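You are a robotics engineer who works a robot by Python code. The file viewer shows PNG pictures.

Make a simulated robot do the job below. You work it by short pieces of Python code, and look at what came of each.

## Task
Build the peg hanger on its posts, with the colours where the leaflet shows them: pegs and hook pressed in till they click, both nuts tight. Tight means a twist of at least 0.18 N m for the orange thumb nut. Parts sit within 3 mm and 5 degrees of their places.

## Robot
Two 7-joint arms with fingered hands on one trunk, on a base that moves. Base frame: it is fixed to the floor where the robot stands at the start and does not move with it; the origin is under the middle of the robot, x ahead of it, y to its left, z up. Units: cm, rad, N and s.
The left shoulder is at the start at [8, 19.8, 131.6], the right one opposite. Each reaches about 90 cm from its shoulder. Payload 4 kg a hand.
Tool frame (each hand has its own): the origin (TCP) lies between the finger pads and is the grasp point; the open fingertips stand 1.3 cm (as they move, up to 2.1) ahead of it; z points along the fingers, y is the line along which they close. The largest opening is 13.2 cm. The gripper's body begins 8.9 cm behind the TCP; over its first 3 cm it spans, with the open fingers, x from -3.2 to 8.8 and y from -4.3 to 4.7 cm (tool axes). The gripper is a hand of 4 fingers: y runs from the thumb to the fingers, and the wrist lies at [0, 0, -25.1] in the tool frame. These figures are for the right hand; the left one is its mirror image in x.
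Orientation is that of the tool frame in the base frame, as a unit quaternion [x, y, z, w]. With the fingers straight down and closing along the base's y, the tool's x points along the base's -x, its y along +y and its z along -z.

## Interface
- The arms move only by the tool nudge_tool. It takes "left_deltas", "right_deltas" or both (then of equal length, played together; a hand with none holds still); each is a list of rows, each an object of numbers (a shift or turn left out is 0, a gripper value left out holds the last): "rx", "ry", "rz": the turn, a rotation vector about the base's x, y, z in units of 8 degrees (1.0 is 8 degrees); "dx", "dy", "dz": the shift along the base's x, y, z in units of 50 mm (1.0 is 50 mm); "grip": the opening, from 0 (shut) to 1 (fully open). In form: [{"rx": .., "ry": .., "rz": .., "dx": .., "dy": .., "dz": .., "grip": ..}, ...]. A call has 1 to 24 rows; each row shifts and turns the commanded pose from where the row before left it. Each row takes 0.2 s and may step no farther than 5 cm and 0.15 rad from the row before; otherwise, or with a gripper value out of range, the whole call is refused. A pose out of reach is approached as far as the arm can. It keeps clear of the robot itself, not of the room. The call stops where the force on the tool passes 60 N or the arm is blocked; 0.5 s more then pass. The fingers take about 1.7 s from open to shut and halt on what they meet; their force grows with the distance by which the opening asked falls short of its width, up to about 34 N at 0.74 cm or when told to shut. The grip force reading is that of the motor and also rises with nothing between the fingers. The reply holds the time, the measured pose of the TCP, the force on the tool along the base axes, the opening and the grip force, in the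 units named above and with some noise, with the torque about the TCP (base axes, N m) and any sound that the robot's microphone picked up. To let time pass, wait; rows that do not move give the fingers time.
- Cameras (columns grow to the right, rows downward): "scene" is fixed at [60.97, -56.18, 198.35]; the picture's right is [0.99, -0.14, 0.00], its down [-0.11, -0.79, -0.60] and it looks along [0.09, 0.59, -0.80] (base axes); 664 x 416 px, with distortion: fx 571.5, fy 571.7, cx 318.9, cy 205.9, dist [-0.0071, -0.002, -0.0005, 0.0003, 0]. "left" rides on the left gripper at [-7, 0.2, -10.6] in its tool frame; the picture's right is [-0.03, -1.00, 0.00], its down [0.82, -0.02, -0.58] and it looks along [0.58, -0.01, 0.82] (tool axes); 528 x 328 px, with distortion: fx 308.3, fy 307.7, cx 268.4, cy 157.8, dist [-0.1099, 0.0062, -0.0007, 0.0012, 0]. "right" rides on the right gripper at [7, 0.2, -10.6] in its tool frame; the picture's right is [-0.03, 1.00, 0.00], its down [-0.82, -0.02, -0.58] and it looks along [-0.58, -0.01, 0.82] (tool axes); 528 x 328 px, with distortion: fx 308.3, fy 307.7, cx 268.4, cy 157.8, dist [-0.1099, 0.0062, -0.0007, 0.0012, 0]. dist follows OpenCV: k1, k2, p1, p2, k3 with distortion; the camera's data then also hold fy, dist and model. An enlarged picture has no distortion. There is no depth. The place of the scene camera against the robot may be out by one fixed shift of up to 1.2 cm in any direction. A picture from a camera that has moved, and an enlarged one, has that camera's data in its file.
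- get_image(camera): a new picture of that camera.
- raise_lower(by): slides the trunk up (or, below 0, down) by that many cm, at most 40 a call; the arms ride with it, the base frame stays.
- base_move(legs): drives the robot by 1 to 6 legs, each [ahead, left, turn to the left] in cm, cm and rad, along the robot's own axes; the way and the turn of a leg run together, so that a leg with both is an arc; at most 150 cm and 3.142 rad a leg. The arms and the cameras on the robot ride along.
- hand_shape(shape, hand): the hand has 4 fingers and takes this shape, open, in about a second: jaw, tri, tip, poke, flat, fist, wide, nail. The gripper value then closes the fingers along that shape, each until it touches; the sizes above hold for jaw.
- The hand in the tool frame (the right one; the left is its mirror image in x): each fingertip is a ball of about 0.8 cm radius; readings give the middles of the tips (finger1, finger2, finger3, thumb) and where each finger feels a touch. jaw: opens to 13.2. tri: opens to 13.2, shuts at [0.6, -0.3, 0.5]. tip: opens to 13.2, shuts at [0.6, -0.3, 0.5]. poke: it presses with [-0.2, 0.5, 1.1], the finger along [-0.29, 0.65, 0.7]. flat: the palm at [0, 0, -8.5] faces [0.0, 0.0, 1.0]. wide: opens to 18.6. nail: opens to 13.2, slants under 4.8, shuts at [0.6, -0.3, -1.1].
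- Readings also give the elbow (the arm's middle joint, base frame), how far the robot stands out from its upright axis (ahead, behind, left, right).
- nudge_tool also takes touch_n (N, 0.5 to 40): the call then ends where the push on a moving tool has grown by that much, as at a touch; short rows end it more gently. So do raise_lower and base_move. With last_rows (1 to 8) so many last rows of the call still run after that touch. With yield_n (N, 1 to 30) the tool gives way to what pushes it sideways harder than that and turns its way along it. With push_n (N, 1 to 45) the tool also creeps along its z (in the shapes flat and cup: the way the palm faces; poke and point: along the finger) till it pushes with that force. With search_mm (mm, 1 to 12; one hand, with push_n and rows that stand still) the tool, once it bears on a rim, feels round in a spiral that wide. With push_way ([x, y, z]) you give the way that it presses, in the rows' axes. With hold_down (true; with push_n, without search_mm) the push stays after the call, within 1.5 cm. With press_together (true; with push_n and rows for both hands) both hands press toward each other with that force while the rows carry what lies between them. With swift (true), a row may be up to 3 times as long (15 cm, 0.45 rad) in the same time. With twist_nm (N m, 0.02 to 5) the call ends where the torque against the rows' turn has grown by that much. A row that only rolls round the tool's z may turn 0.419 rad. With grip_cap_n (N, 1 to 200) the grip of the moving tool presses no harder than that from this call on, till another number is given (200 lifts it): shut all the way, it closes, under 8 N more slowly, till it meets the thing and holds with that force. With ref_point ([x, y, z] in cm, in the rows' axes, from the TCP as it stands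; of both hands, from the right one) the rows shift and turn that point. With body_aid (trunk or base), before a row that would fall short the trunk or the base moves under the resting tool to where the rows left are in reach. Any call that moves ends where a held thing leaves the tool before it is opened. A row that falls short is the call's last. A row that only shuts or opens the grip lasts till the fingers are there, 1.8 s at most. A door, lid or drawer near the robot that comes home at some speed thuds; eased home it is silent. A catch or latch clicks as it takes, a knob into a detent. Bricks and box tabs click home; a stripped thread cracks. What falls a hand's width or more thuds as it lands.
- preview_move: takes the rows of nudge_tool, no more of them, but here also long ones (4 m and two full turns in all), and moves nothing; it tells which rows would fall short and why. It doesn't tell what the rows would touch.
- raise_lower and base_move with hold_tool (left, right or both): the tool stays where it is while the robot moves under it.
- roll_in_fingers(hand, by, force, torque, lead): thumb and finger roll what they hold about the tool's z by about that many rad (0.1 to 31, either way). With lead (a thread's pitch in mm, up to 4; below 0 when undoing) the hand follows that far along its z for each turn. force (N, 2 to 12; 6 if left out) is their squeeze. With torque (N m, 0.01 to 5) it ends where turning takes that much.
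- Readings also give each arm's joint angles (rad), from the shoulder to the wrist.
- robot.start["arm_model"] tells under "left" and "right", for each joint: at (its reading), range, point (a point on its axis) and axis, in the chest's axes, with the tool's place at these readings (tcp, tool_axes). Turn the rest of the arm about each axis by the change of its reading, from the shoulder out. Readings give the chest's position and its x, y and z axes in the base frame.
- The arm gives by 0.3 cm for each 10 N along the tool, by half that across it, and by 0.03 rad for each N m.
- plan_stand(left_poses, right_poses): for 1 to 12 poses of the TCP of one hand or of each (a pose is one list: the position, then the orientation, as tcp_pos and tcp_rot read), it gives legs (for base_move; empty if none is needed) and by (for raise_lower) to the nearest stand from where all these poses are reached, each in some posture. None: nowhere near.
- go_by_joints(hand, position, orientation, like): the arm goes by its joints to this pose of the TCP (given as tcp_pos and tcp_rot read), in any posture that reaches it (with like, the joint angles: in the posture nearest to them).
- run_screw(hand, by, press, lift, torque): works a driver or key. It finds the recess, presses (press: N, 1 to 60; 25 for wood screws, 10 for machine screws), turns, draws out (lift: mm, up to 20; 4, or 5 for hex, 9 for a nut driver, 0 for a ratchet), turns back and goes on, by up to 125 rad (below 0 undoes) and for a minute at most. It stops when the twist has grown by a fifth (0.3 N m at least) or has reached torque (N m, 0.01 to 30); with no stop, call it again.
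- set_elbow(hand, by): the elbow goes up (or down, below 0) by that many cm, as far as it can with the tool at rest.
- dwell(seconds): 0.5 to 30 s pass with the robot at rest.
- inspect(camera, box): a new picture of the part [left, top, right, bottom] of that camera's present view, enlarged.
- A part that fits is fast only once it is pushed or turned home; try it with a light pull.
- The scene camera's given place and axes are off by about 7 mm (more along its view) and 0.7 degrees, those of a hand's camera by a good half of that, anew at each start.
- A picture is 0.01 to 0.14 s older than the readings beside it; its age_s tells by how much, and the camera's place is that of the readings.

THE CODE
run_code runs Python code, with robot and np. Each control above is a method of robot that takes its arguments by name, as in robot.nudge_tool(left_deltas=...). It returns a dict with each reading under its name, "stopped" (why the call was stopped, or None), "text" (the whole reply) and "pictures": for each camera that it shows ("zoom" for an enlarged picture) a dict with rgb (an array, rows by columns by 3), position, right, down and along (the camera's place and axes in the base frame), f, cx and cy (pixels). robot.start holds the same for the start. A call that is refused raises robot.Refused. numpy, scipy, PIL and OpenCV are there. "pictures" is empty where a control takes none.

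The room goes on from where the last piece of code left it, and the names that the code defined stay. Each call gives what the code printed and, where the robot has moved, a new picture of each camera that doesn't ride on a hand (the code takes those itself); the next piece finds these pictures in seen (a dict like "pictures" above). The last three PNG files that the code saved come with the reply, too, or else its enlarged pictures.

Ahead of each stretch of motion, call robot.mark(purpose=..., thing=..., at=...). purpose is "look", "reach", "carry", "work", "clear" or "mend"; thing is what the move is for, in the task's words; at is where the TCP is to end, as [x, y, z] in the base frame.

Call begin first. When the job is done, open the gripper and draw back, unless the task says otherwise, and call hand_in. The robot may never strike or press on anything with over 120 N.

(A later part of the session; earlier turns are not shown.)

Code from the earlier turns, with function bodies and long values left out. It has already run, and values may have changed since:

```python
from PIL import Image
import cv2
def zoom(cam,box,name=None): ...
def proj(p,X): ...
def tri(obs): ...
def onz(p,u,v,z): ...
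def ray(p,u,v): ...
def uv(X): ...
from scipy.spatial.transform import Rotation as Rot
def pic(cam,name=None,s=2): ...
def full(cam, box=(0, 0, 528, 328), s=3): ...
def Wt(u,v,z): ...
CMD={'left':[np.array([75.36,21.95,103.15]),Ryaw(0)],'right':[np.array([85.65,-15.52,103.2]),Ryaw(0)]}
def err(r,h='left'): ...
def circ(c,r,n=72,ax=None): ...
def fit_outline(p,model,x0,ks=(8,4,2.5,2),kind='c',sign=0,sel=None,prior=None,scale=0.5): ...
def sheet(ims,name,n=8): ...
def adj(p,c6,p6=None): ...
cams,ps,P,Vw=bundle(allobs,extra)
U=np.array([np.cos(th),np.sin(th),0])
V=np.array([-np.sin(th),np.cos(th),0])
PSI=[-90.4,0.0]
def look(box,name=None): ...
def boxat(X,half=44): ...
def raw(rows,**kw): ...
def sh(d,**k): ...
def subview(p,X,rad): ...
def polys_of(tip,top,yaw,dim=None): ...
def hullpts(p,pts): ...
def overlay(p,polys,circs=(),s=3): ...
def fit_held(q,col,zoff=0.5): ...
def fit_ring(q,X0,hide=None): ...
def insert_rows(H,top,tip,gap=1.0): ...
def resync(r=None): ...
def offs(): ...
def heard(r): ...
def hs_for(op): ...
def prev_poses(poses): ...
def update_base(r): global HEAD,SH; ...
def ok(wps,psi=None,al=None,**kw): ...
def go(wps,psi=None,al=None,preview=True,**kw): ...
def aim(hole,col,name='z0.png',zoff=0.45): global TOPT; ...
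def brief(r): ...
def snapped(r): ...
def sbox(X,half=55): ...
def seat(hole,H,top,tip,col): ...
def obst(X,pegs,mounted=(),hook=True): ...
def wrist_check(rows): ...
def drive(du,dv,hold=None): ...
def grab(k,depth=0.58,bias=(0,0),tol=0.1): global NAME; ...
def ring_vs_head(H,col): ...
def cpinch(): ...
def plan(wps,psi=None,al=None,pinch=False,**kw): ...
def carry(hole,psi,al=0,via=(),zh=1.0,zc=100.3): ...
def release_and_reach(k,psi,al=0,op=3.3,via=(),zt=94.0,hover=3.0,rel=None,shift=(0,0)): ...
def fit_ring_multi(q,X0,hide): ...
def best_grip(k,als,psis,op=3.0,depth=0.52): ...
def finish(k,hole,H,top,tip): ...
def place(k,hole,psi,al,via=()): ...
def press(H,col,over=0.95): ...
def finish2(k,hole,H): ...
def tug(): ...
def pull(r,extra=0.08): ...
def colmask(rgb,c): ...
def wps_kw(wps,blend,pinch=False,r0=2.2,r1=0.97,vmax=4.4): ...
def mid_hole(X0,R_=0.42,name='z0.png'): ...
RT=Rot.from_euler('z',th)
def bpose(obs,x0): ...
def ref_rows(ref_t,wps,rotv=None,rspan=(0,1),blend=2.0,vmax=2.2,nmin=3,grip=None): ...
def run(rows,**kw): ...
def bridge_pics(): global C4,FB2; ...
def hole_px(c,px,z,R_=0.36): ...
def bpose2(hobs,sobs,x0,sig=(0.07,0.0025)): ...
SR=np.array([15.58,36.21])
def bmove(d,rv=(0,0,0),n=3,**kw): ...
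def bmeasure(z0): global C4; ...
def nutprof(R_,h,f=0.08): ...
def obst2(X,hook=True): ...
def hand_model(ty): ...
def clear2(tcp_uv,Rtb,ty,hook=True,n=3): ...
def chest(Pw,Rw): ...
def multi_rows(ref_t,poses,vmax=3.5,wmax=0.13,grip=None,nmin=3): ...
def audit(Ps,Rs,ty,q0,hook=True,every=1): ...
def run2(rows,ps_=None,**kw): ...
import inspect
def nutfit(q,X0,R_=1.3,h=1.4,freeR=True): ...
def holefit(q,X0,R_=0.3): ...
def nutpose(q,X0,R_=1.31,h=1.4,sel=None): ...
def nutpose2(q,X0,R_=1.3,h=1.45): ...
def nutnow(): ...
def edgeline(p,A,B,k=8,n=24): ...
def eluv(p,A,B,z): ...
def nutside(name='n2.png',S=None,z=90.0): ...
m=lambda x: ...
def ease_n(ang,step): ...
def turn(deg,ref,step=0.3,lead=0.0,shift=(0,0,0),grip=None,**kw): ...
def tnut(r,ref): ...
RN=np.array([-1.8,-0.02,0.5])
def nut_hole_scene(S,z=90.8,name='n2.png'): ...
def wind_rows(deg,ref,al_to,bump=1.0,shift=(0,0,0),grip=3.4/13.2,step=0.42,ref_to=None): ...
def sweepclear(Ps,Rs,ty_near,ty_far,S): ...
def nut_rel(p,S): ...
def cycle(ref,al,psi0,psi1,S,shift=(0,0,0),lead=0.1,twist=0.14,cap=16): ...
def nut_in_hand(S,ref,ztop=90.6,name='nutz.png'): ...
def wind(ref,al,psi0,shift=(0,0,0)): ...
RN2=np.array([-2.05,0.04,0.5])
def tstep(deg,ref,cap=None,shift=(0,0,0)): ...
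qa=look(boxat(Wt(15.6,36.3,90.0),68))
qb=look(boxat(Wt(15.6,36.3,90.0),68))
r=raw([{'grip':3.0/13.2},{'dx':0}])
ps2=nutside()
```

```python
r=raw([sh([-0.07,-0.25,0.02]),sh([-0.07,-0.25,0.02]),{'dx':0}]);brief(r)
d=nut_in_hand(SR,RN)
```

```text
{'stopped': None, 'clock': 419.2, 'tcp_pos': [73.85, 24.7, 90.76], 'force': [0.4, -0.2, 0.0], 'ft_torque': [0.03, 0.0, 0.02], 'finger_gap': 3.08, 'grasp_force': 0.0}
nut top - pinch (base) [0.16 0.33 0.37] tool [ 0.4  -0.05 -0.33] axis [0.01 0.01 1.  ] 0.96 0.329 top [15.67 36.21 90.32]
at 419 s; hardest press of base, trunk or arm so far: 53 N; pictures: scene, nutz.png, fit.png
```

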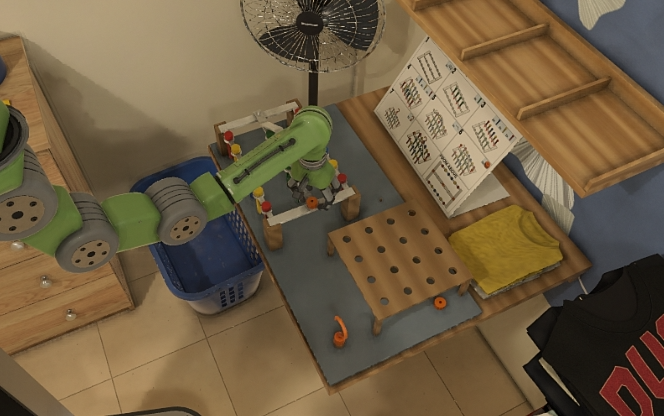

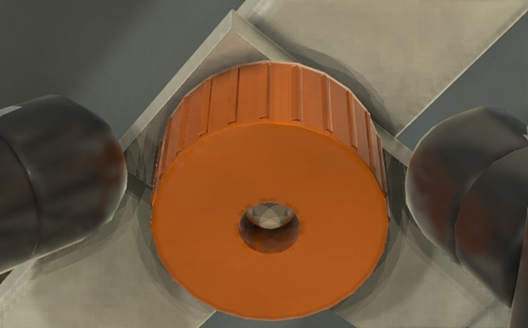

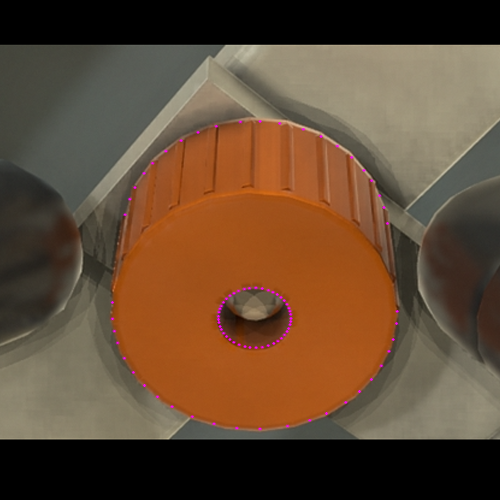

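```python
r=raw([sh([0.075,0.16,-0.02]),sh([0.075,0.16,-0.02]),{'dx':0}]);brief(r)
d=nut_in_hand(SR,RN)
```

```text
{'stopped': None, 'clock': 420.0, 'tcp_pos': [74.0, 24.96, 90.73], 'force': [-0.1, -0.5, -0.2], 'ft_torque': [-0.03, -0.01, 0.0], 'finger_gap': 3.08, 'grasp_force': 0.0}
nut top - pinch (base) [-0.02  0.02  0.39] tool [ 0.05 -0.03 -0.38] axis [0.01 0.02 1.  ] 0.91 0.33 top [15.57 36.24 90.37]
at 420 s; hardest press of base, trunk or arm so far: 53 N; pictures: scene, nutz.png, fit.png
```

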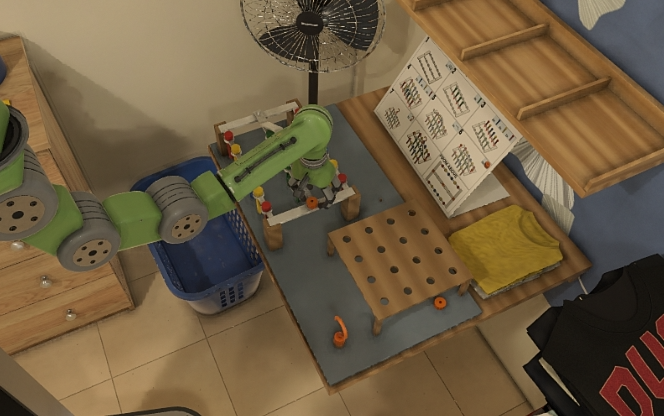

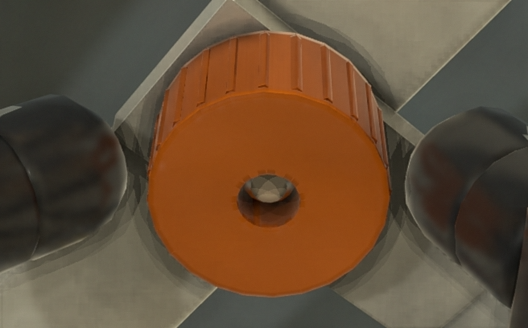

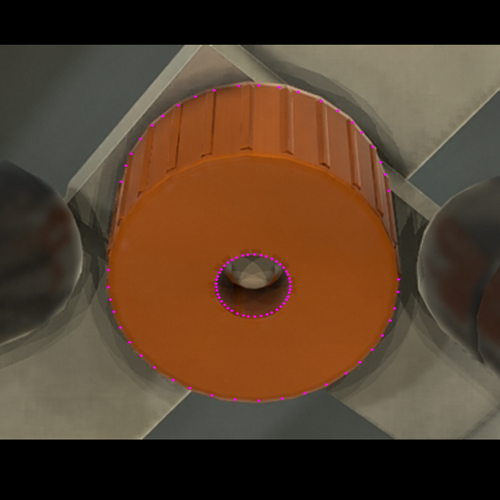

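```python
r=raw([{'grip':0.0},{'dx':0},{'dx':0},{'dx':0}],grip_cap_n=24);brief(r);print('T0',tnut(r,RN))
qa=look(boxat(Wt(15.6,36.25,89.9),68))
r,T=tstep(-14,RN)
qb=look(boxat(Wt(15.6,36.25,89.9),68))
sheet([qa['rgb'],qb['rgb']],'fit.png')
```

```text
{'stopped': None, 'clock': 422.1, 'tcp_pos': [74.0, 25.01, 90.69], 'force': [-2.4, 0.5, 0.4], 'ft_torque': [0.03, -0.01, -0.09], 'finger_gap': 1.35, 'grasp_force': 24.1}
T0 -0.050684328677367475
psi -155.3 Tnut 0.125 F [-2.2, 1.5, -0.4] T [0.02, -0.05, 0.08] grip 24.5 None ['left_touch: [[-1.78, 1.16, 0.58], -, -, [-2.0, -1.33, 0.46]]']
at 424 s; hardest press of base, trunk or arm so far: 53 N; pictures: scene, fit.png
```

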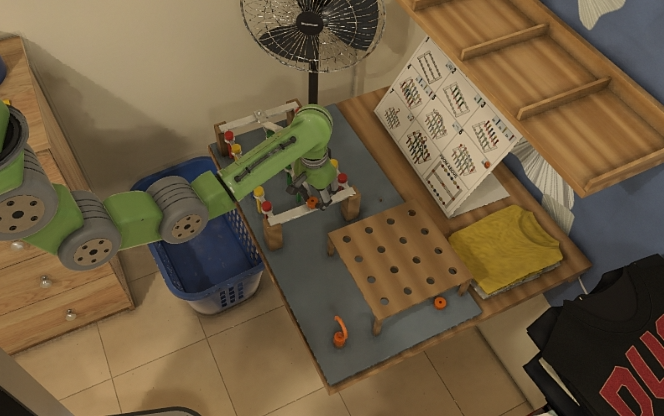

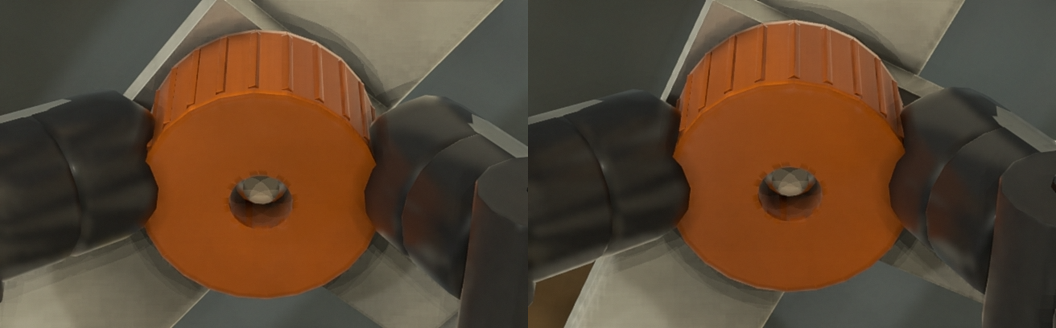

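```python
r=raw([{'grip':0.0},{'dx':0},{'dx':0},{'dx':0}],grip_cap_n=200);brief(r);T0=tnut(r,RN);print('T0',T0,r['left_fingertips'])
qa=look(boxat(Wt(15.6,36.25,89.9),68));d=nut_in_hand(SR,RN)
```

```text
{'stopped': None, 'clock': 424.5, 'tcp_pos': [74.45, 24.89, 90.66], 'force': [-2.9, 2.7, -0.5], 'ft_torque': [0.06, -0.03, 0.03], 'finger_gap': 1.33, 'grasp_force': 34.5}
T0 0.09854320589807244 [[-1.78, 1.68, 0.4], [1.77, 0.52, 0.41], [1.75, -0.29, 0.35], [-1.92, -1.68, 0.39]]
nut top - pinch (base) [0.   0.   0.48] tool [ 0.05 -0.01 -0.48] axis [-0.01  0.02  1.  ] 0.74 0.329 top [15.61 36.22 90.34]
at 425 s; hardest press of base, trunk or arm so far: 53 N; pictures: scene, nutz.png, fit.png
```

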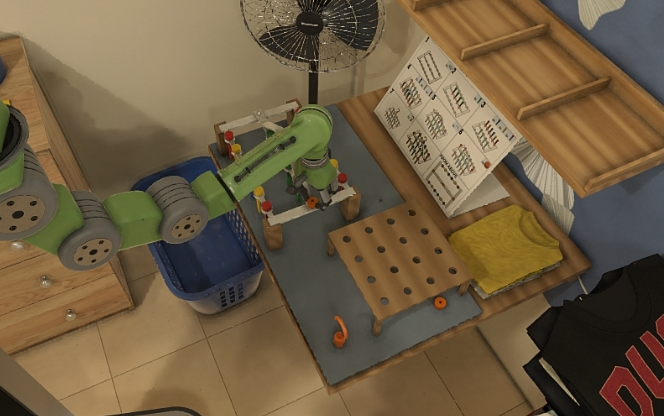

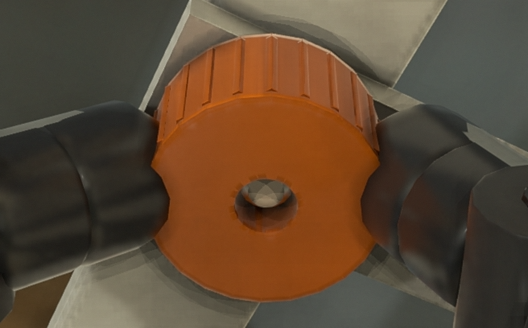

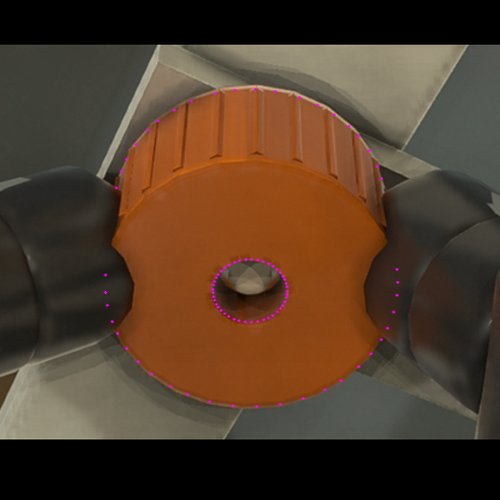

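```python
r,T=tstep(-12,RN)
qb=look(boxat(Wt(15.6,36.25,89.9),68))
def ribs(q,X0):
    """grey profile round the nut's side against the angle in the table frame"""
    c,a,g,M,hc,hr,MH=nutpose2(q,X0);ang=np.radians(np.arange(0,360,0.5));cam=uv(q['position'])-uv(hc);a0=np.degrees(np.arctan2(cam[1],cam[0]));ang=np.radians(np.round(a0)+np.arange(-60,60,0.25))
    zz=np.linspace(-0.15,-1.25,40);X=hc+1.29*(np.cos(ang)[:,None]*U+np.sin(ang)[:,None]*V)[None]+zz[:,None,None]*np.array([0,0,1.])
    P=proj(q,X);im=cv2.remap(q['rgb'],P[...,0].astype(np.float32),P[...,1].astype(np.float32),cv2.INTER_CUBIC);return np.degrees(ang),im
def ribsheet(qs_,X0,name='ribs.png'):
    outs=[ribs(q_,X0) for q_ in qs_];lo=min(o[0][0] for o in outs);hi=max(o[0][-1] for o in outs);W_=int((hi-lo)*4)+2;rows_=[]
    for a_,im in outs:
        c_=np.zeros((44,W_,3),np.uint8);k=int(round((a_[0]-lo)*4));c_[:40,k:k+im.shape[1]]=im;rows_.append(c_)
    Image.fromarray(cv2.resize(np.vstack(rows_),None,fx=2,fy=2)).save(name);print('angles',lo,hi,'8 px per degree')
ribsheet([qa,qb],Wt(15.6,36.22,90.4));sheet([qa['rgb'],qb['rgb']],'fit.png')
```

```text
psi -167.3 Tnut 0.16 F [-0.9, 2.8, 0.6] T [0.05, -0.04, 0.11] grip 34.1 None ['left_touch: [[-1.9, 1.24, 0.26], -, -, [-2.01, -1.14, 0.38]]']
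angles -227.0 -95.25 8 px per degree
at 426 s; hardest press of base, trunk or arm so far: 53 N; pictures: scene, ribs.png, fit.png
```

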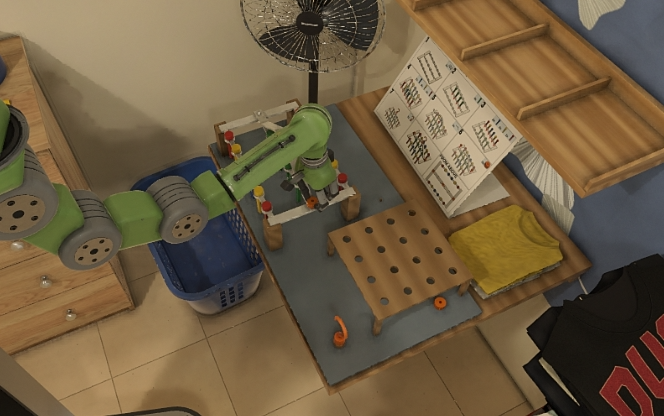

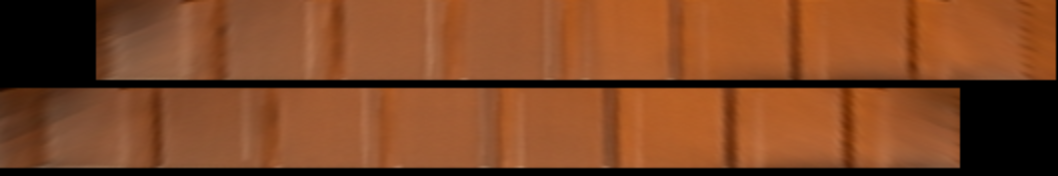

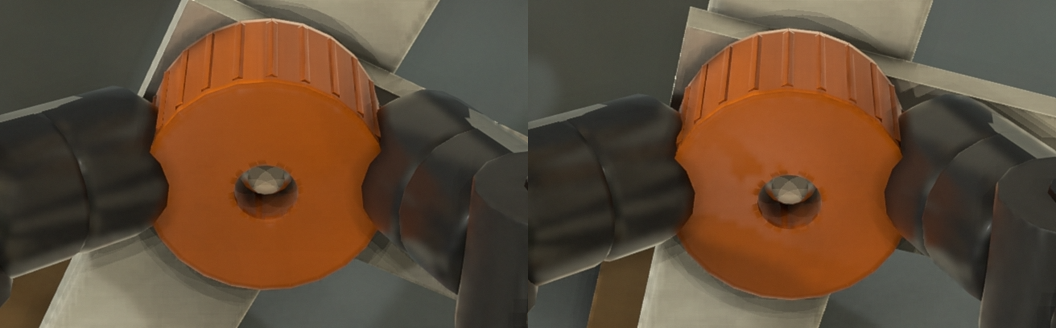

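```python
def flick(deg,ref,n=1,still=2):
    rp=CMD['left'][1].apply(ref)
    rows=[dict(rz=deg/8/n) for i in range(n)]+[{'dx':0}]*still
    r=robot.nudge_tool(left_deltas=rows,ref_point=[float(x) for x in rp],swift=True)
    Rn=Rot.from_euler('z',deg,degrees=True)*CMD['left'][1];CMD['left']=[CMD['left'][0]+rp-Rn.apply(ref),Rn];PSI[0]+=deg
    T=tnut(r,ref);print('psi',round(PSI[0],1),'Tnut',round(T,3),'F',r['left_force'],'T',r['left_ft_torque'],'grip',r['left_grasp_force'],r['stopped'],[l for l in r['text'].split('\n') if 'heard' in l or 'touch' in l]);return r,T
r,T=flick(-14,RN)
qc=look(boxat(Wt(15.6,36.25,89.9),68))
ribsheet([qa,qb,qc],Wt(15.6,36.22,90.4));sheet([qb['rgb'],qc['rgb']],'fit.png')
```

```text
psi -181.3 Tnut 0.152 F [-1.4, 2.7, -0.9] T [0.04, -0.02, 0.1] grip 33.8 None ['left_touch: [[-1.86, 1.18, 0.44], -, -, [-2.0, -1.21, 0.38]]']
angles -239.0 -95.25 8 px per degree
at 427 s; hardest press of base, trunk or arm so far: 53 N; pictures: scene, ribs.png, fit.png
```

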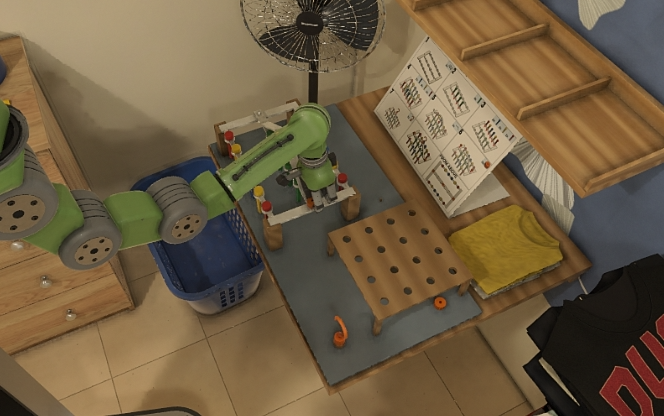

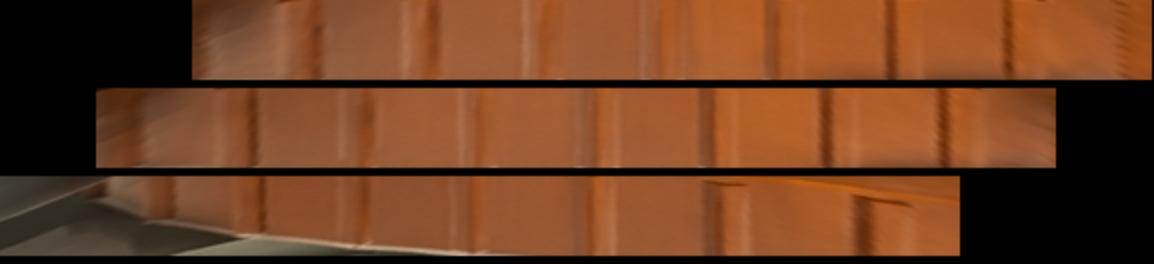

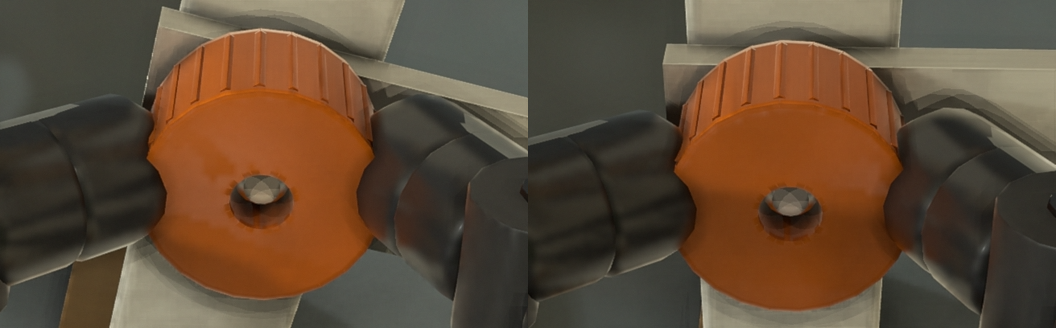

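```python
d=nut_in_hand(SR,RN)
def ribangle(q,ref):
    """rib phase (deg, modulo 15) in the table frame"""
    pn=q['tp']+q['tR'].apply(ref)
    m=lambda x:circ(np.array([x[0],x[1],pn[2]+0.42]),x[2],180)
    y,g=fit_outline(q,m,[pn[0],pn[1],0.33],ks=(25,12,6,3));hc=np.array([y[0],y[1],pn[2]+0.42])
    cam=uv(q['position'])-uv(hc);a0=np.degrees(np.arctan2(cam[1],cam[0]));ang=np.radians(a0+np.arange(-37.5,37.5,0.25))
    zz=np.linspace(-0.3,-1.1,20);X=hc+1.29*(np.cos(ang)[:,None]*U+np.sin(ang)[:,None]*V)[None]+zz[:,None,None]*np.array([0,0,1.])
    P=proj(q,X);im=cv2.remap(q['rgb'].astype(np.float32),P[...,0].astype(np.float32),P[...,1].astype(np.float32),cv2.INTER_CUBIC).mean((0,2))
    e=np.abs(np.gradient(im));z=(e*np.exp(1j*24*ang)).sum();return round(float(np.degrees(np.angle(z))/24%15),1),round(float(abs(z)/e.sum()),2),np.round(q['tR'].inv().apply(hc-pn),2)
for q_ in (qa,qb,qc): print(ribangle(q_,RN))
r=turn(-28,RN,step=0.07,twist_nm=0.07)
qd=look(boxat(Wt(15.6,36.25,89.9),68));print(ribangle(qd,RN));sheet([qc['rgb'],qd['rgb']],'fit.png')
```

```text
nut top - pinch (base) [-0.02  0.    0.48] tool [ 0.03 -0.01 -0.48] axis [0.01 0.03 1.  ] 0.72 0.332 top [15.77 36.21 90.48]
(7.9, 0.61, array([-0.07, -0.  , -0.43]))
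(14.9, 0.62, array([-0.05,  0.  , -0.43]))
(5.1, 0.58, array([-0.09, -0.01, -0.43]))
turned -2.3 psi -183.5 stop stopped in row 3 (left hand): the torque grew by the amount asked; the commanded pose is now the measured one F [-1.2, 1.6, 1.1] T [0.03, -0.02, 0.15] Tnut 0.182 tcp z 90.5 j7 -1.073 clock 427.9 ['left_touch: [[-1.8, 1.23, 0.43], -, -, [-1.92, -1.25, 0.41]]']
(2.7, 0.57, array([-0.08, -0.  , -0.43]))
at 428 s; hardest press of base, trunk or arm so far: 53 N; pictures: scene, nutz.png, fit.png
```

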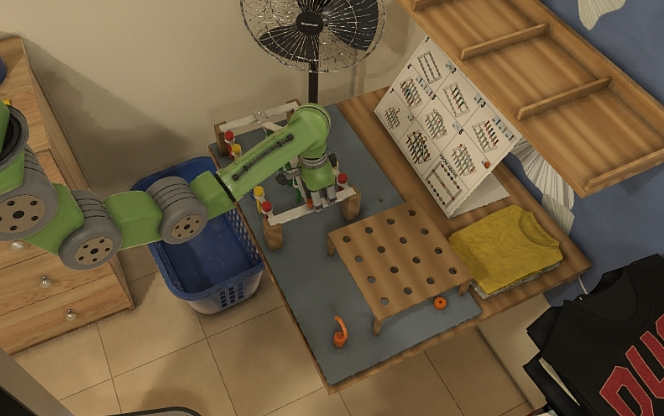

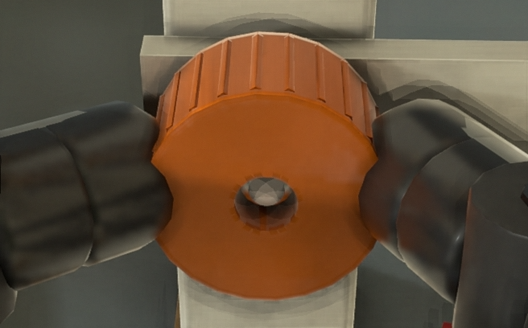

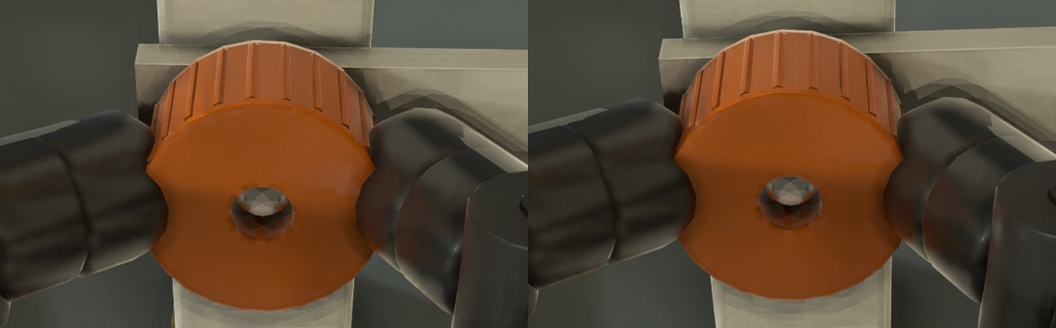

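```python
r=turn(-24,RN,step=0.07,twist_nm=0.09)
qe=look(boxat(Wt(15.6,36.25,89.9),68));print(ribangle(qe,RN));sheet([qd['rgb'],qe['rgb']],'fit.png')
```

```text
turned -2.4 psi -186.0 stop stopped in row 3 (left hand): the torque grew by the amount asked; the commanded pose is now the measured one F [-0.7, 1.0, -0.1] T [0.02, 0.04, 0.11] Tnut 0.129 tcp z 90.54 j7 -1.112 clock 429.0 ['left_touch: [[-1.75, 1.19, 0.42], -, -, [-1.9, -1.24, 0.54]]']
(0.0, 0.57, array([-0.05,  0.  , -0.43]))
at 429 s; hardest press of base, trunk or arm so far: 53 N; pictures: scene, fit.png
```

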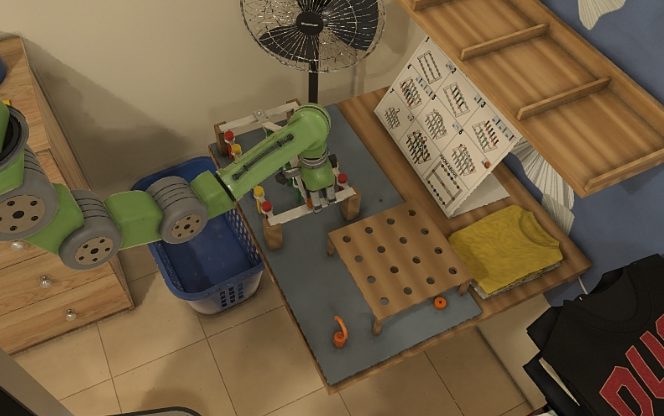

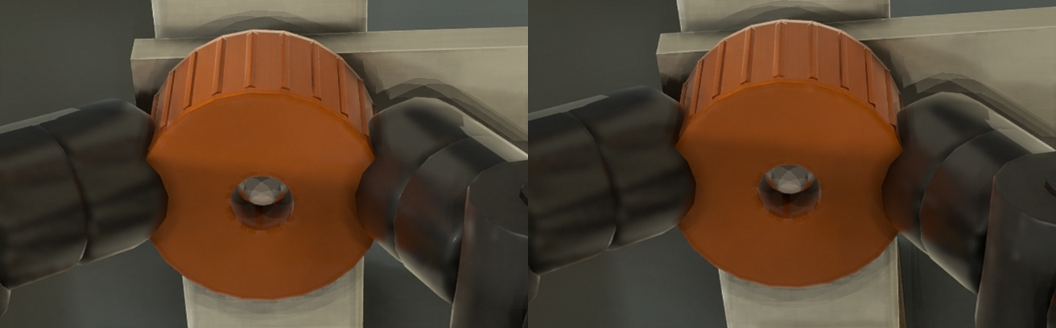

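```python
r=robot.dwell(seconds=0.6);T0=tnut(r,RN);print('rest',round(T0,3),r['left_force'],r['left_ft_torque'])
r=turn(-36,RN,step=0.08,twist_nm=float(0.27-T0))
qf_=look(boxat(Wt(15.6,36.25,89.9),68));print(ribangle(qf_,RN));sheet([qe['rgb'],qf_['rgb']],'fit.png')
```

```text
rest 0.15 [-0.4, -0.1, 0.0] [0.01, 0.02, 0.15]
turned -3.7 psi -189.6 stop stopped in row 4 (left hand): the torque grew by the amount asked; the commanded pose is now the measured one F [-0.2, 0.3, 0.4] T [0.02, 0.03, 0.2] Tnut 0.206 tcp z 90.54 j7 -1.171 clock 430.7 ['left_touch: [[-1.88, 1.19, 0.34], -, -, [-1.92, -1.22, 0.47]]']
(14.8, 0.55, array([-0.02, -0.01, -0.42]))
at 431 s; hardest press of base, trunk or arm so far: 53 N; pictures: scene, fit.png
```

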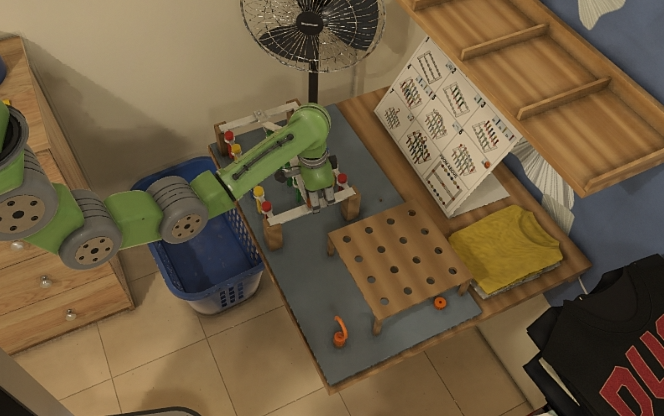

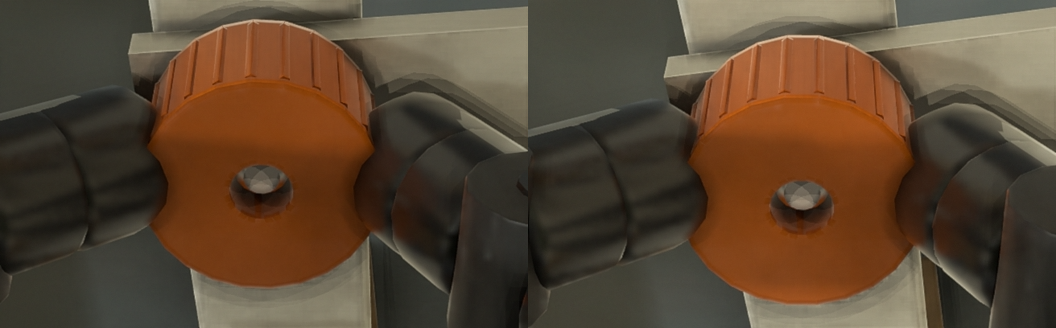

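```python
r=robot.dwell(seconds=0.5);print('rest',round(tnut(r,RN),3),r['left_force'],r['left_ft_torque'])
print(r['left_joint angles'],r['robot x, y, heading'],uv(SH),uv(r['right_tcp_pos']),r['trunk travel left (down, up)'],r['stands out'])
print(uv(CMD['left'][0]),PSI,err(r))
p=pic('scene','scene_now.png');p=pic('right','right_now.png')
```

```text
rest 0.198 [-0.1, 2.2, -0.1] [0.03, 0.03, 0.16]
[0.482, 0.379, 0.567, 0.876, 0.771, -2.136, -1.171] [18.08, -20.91, 0.007] [-37.302  26.635 135.25 ] [-11.156 -24.114 100.59 ] [-75.0, 9.0] [60.4, 27.5, 50.3, 30.7]
[17.057 35.946 90.572] [np.float64(-189.6369517780172), 6] (array([ 0.238,  0.061, -0.032]), array([ 0.136,  0.147, -0.   ]))
at 431 s; hardest press of base, trunk or arm so far: 53 N; pictures: scene, scene_now.png, right_now.png
```

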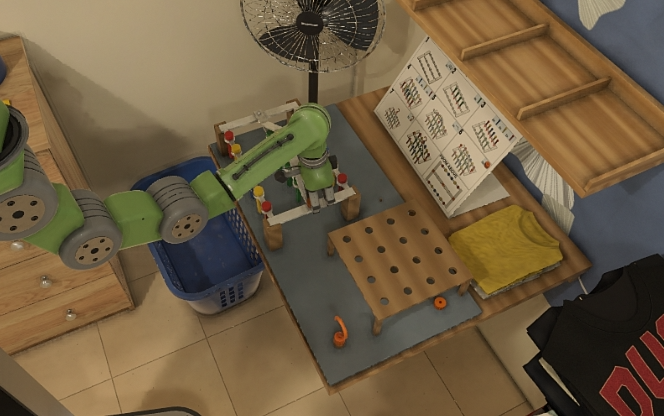

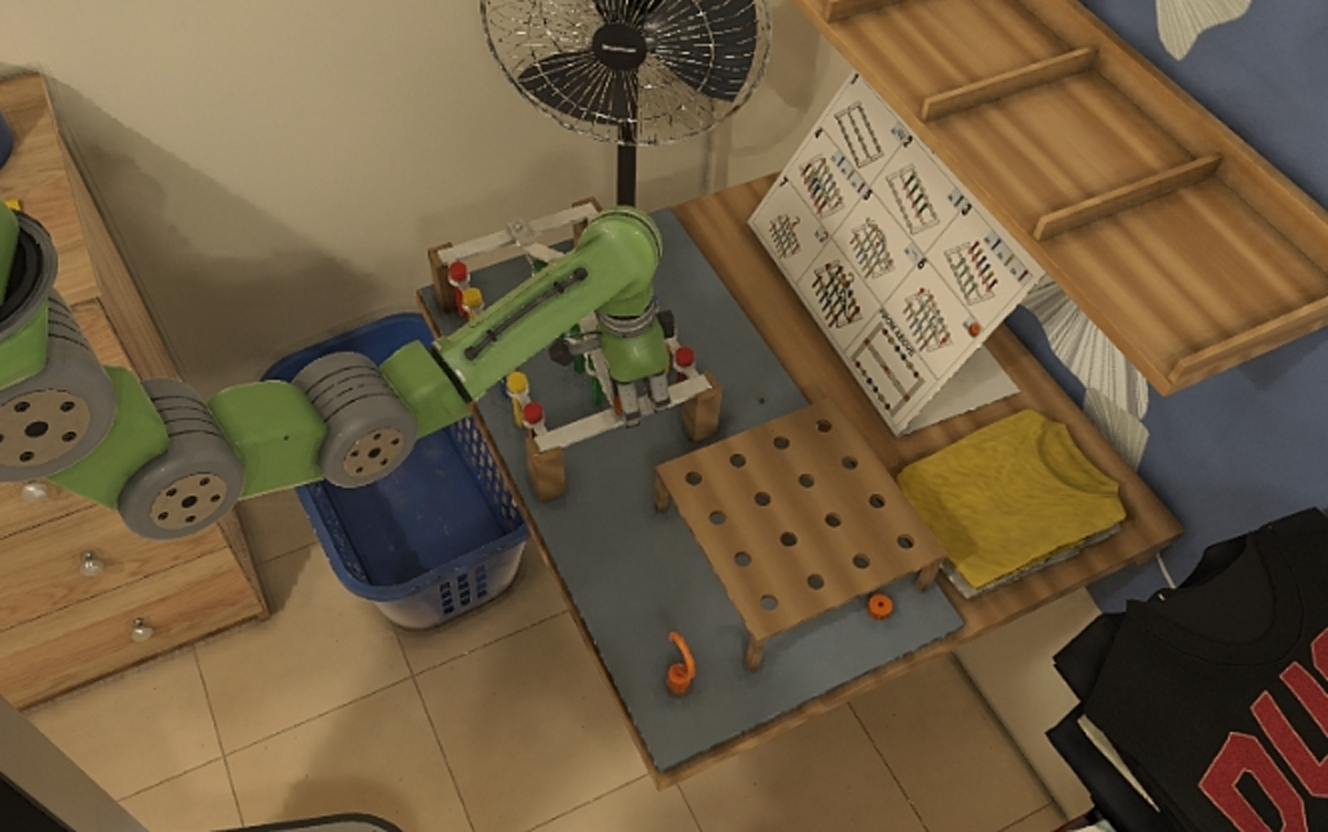

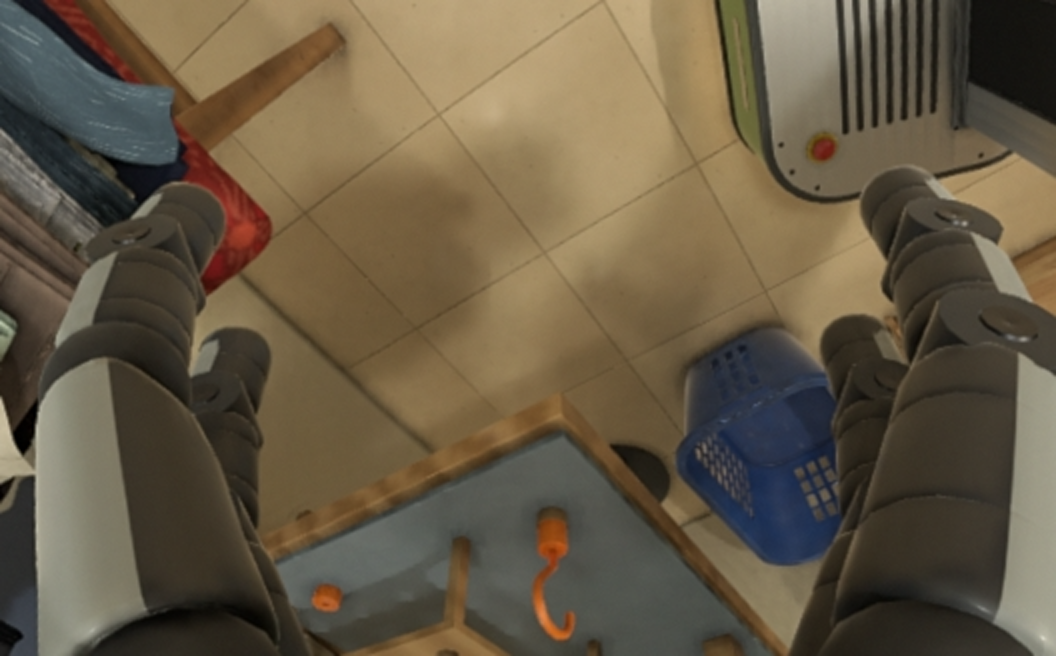

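```python
r,T=flick(-13,RN,n=2)
qg=look(boxat(Wt(15.6,36.25,89.9),68));print(ribangle(qg,RN))
ps2=nutside();print(nut_rel(ps2,SR))
```

```text
psi -202.6 Tnut 0.517 F [0.6, 1.5, 2.5] T [0.02, 0.07, 0.49] grip 34.3 None ['left_touch: [[-1.93, 1.2, 0.41], -, -, [-1.93, -1.18, 0.48]]']
(11.5, 0.62, array([-0.04, -0.01, -0.43]))
(array([ 0.162, -3.963]), -4.643, array([15.587, 40.098,  1.083]))
at 433 s; hardest press of base, trunk or arm so far: 53 N; pictures: scene, n2.png
```

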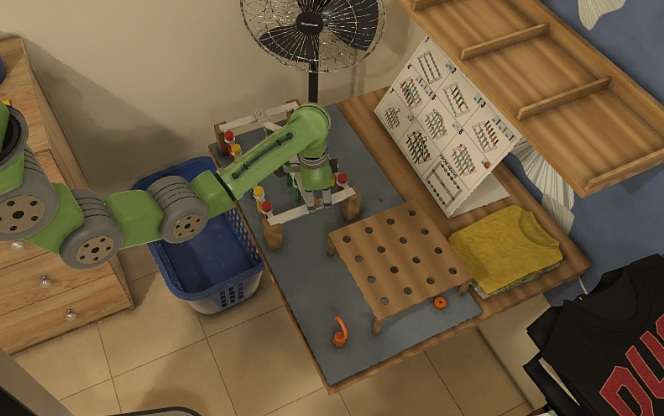

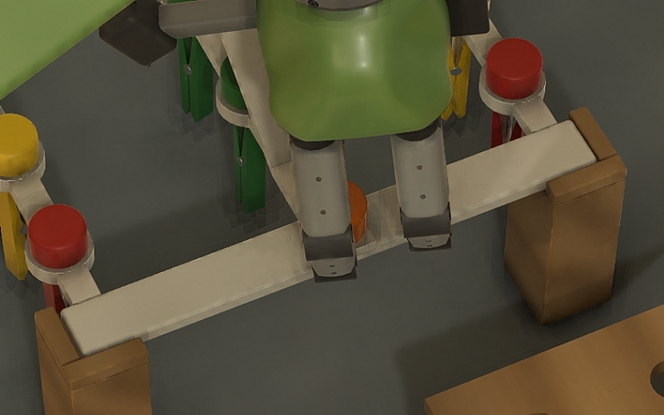

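```python
print(r['text'][-420:])
import types
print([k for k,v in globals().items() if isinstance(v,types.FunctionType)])
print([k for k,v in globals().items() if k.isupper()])
S1=adj(pic('scene'),cams['s'])
for nm,px,z in [('basket rim near-right',(380,598),35),('basket rim far-right',(527,530),35),('basket rim near-left',(265,375),35),('basket foot',(405,628),0),('basket foot2',(515,575),0),('dresser corner',(268,615),0)]:
    print(nm,[np.round(uv(onz(S1,px[0]/2,px[1]/2,zz)),1) for zz in ([z] if z==0 else [25,30,35,40])])
R1=adj(pic('right'),cams['r']) if 'r' in cams else None
Rf=adj(full('right',(264,0,528,328),2),cams['r']);Image.fromarray(Rf['rgb']).save('right_now.png')
```

```text
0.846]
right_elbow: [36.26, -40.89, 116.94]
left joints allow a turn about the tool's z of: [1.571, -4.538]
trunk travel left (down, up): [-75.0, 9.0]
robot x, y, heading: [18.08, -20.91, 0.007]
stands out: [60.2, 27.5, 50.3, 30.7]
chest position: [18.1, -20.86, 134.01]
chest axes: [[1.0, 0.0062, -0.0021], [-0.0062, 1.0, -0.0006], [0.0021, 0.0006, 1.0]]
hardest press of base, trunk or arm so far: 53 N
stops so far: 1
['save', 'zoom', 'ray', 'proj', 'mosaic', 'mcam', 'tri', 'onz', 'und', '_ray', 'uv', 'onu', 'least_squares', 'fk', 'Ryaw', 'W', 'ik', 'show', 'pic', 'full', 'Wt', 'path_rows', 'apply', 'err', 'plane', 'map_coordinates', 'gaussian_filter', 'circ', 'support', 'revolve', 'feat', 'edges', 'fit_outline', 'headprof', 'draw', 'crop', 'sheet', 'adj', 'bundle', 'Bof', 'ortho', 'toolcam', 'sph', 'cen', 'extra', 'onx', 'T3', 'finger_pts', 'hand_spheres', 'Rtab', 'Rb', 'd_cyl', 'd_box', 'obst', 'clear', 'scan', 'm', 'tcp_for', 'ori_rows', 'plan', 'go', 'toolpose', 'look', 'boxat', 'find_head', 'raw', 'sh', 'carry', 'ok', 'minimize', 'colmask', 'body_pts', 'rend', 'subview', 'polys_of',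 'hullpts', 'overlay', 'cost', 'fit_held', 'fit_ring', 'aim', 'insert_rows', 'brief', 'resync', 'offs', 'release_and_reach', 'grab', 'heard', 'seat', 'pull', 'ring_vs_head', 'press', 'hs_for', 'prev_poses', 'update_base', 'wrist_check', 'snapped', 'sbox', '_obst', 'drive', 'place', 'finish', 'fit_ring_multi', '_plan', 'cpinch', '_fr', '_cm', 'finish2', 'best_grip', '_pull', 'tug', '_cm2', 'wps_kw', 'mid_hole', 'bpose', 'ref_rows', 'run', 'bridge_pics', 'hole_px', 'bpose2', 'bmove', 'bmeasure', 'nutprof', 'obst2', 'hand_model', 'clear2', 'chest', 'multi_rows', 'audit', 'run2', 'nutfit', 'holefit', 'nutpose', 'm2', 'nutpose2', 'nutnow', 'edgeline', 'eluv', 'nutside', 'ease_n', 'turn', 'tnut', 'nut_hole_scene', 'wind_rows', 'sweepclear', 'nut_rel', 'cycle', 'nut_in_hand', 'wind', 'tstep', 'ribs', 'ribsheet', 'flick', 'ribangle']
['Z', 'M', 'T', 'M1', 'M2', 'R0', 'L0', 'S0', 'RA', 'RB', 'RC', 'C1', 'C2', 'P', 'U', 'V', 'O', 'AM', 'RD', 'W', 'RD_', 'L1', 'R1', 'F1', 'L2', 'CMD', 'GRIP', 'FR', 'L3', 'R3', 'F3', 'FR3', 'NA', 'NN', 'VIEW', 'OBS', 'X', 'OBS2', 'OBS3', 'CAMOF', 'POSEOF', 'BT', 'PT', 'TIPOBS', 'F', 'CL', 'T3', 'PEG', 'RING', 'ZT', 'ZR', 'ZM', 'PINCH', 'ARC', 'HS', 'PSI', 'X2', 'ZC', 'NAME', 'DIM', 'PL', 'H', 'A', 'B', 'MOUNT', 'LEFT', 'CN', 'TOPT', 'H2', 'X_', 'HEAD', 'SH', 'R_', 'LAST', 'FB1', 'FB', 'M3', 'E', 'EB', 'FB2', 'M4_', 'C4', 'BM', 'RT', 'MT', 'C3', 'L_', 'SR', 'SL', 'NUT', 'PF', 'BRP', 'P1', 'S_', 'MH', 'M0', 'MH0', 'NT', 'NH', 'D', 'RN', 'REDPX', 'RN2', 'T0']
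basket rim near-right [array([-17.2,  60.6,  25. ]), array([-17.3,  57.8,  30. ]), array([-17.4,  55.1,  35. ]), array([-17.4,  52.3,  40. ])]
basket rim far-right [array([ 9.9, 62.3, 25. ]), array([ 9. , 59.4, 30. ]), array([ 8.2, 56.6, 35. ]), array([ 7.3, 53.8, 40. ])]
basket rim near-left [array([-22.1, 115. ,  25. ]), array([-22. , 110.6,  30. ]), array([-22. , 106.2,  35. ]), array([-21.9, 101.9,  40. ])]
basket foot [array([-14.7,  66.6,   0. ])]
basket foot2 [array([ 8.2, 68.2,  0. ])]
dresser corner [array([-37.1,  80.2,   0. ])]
at 433 s; hardest press of base, trunk or arm so far: 53 N; pictures: right_now.png
```

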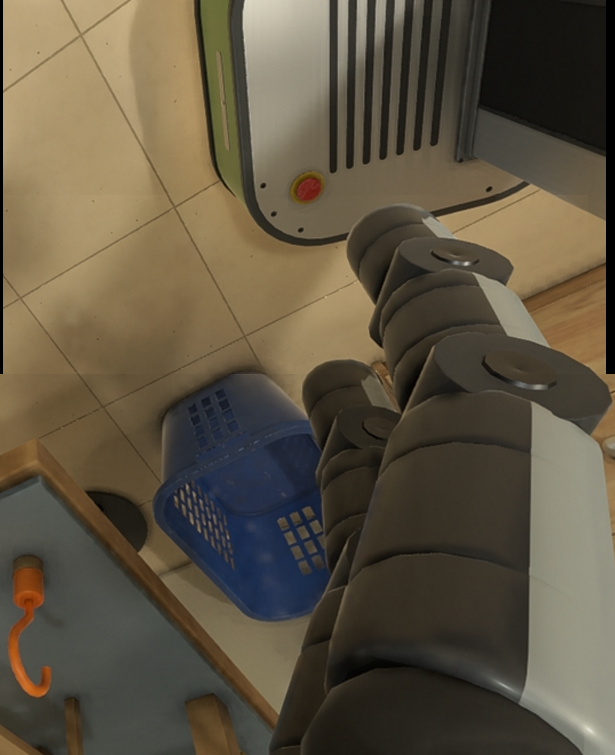

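```python
Rf=adj(full('right',(0,0,264,328),3),cams['r']);Image.fromarray(Rf['rgb']).save('right_now.png')
Sf=adj(zoom('scene',[464,230,664,416],'n2.png'),cams['s'])
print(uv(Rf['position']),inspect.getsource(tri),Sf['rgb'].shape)
```

```text
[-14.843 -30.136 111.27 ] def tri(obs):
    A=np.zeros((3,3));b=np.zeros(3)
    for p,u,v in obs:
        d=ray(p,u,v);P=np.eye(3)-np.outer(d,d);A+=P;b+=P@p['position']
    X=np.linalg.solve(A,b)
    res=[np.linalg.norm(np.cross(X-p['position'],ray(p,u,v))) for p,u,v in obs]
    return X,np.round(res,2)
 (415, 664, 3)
at 433 s; hardest press of base, trunk or arm so far: 53 N; pictures: right_now.png, n2.png
```

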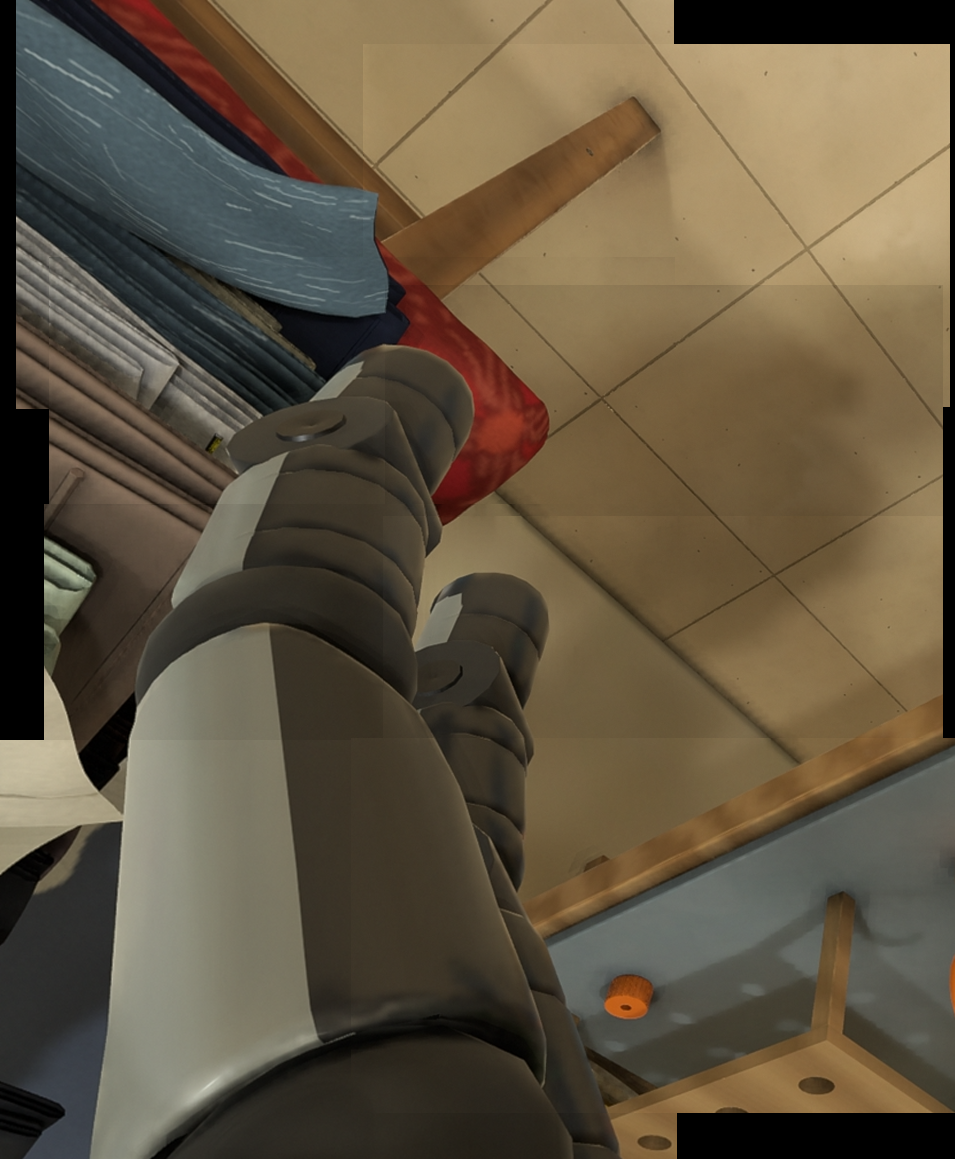

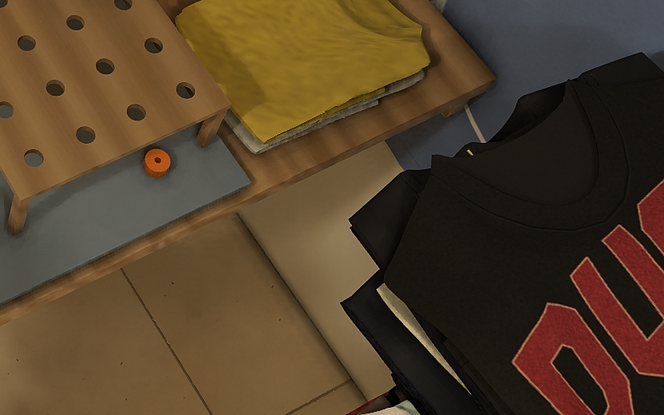

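```python
for a_ in [(122,820),(63,1111),(97,573),(549,420),(378,195),(388,310)]:
    for b_ in [(378,288),(343,302),(350,222),(433,155),(385,270),(400,172),(385,405),(350,412)]:
        X,res=tri([(Rf,*a_),(Sf,*b_)])
        if res.max()<0.9: print(a_,b_,np.round(uv(X),1),res)
print('leg foot',uv(onz(Rf,648,112,0)),'wall',uv(onz(Rf,500,492,0)),uv(onz(Rf,800,762,0)))
for a_ in [(122,820),(63,1111),(97,573),(549,420),(378,195),(0,870),(16,400),(16,10)]:
    d=RT.inv().apply(ray(Rf,*a_));print(a_,[np.round(uv(Rf['position'])+d/d[0]*(uu+14.84),0).tolist() for uu in (5,15,25,35)])
for b_ in [(378,288),(343,302),(350,222),(433,155),(440,415)]:
    print(b_,[np.round(uv(onz(Sf,*b_,z)),0).tolist() for z in (80,90,100,110,120)])
```

```text
(122, 820) (350, 412) [ 32.5 -24.1  85.3] [0.48 0.48]
(63, 1111) (378, 288) [ 37.4 -17.7  93.4] [0.41 0.41]
(63, 1111) (343, 302) [ 33.3 -18.1  94.8] [0.13 0.13]
(63, 1111) (385, 270) [ 39.5 -16.8  92.7] [0.08 0.08]
leg foot [ 23.437 -34.072   0.   ] wall [ 75.427 -10.472   0.   ] [75.355 55.254  0.   ]
(122, 820) [[5.0, -27.0, 100.0], [15.0, -26.0, 95.0], [25.0, -25.0, 89.0], [35.0, -23.0, 84.0]]
(63, 1111) [[5.0, -25.0, 104.0], [15.0, -23.0, 101.0], [25.0, -20.0, 98.0], [35.0, -18.0, 94.0]]
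(97, 573) [[5.0, -31.0, 97.0], [15.0, -31.0, 89.0], [25.0, -31.0, 82.0], [35.0, -32.0, 75.0]]
(549, 420) [[5.0, -26.0, 82.0], [15.0, -24.0, 68.0], [25.0, -22.0, 53.0], [35.0, -20.0, 38.0]]
(378, 195) [[5.0, -34.0, 80.0], [15.0, -36.0, 64.0], [25.0, -39.0, 48.0], [35.0, -41.0, 32.0]]
(0, 870) [[5.0, -28.0, 102.0], [15.0, -27.0, 97.0], [25.0, -26.0, 93.0], [35.0, -25.0, 88.0]]
(16, 400) [[5.0, -34.0, 95.0], [15.0, -36.0, 86.0], [25.0, -38.0, 78.0], [35.0, -40.0, 69.0]]
(16, 10) [[5.0, -41.0, 86.0], [15.0, -47.0, 73.0], [25.0, -52.0, 60.0], [35.0, -58.0, 47.0]]
(378, 288) [[45.0, -16.0, 80.0], [39.0, -17.0, 90.0], [34.0, -19.0, 100.0], [28.0, -21.0, 110.0], [23.0, -23.0, 120.0]]
(343, 302) [[41.0, -15.0, 80.0], [36.0, -17.0, 90.0], [31.0, -19.0, 100.0], [25.0, -21.0, 110.0], [20.0, -22.0, 120.0]]
(350, 222) [[47.0, -9.0, 80.0], [41.0, -11.0, 90.0], [35.0, -14.0, 100.0], [30.0, -16.0, 110.0], [24.0, -18.0, 120.0]]
(433, 155) [[59.0, -7.0, 80.0], [52.0, -9.0, 90.0], [46.0, -12.0, 100.0], [39.0, -14.0, 110.0], [32.0, -17.0, 120.0]]
(440, 415) [[42.0, -28.0, 80.0], [37.0, -28.0, 90.0], [32.0, -29.0, 100.0], [26.0, -30.0, 110.0], [21.0, -30.0, 120.0]]
at 433 s; hardest press of base, trunk or arm so far: 53 N; pictures: none, as the robot has not moved
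```

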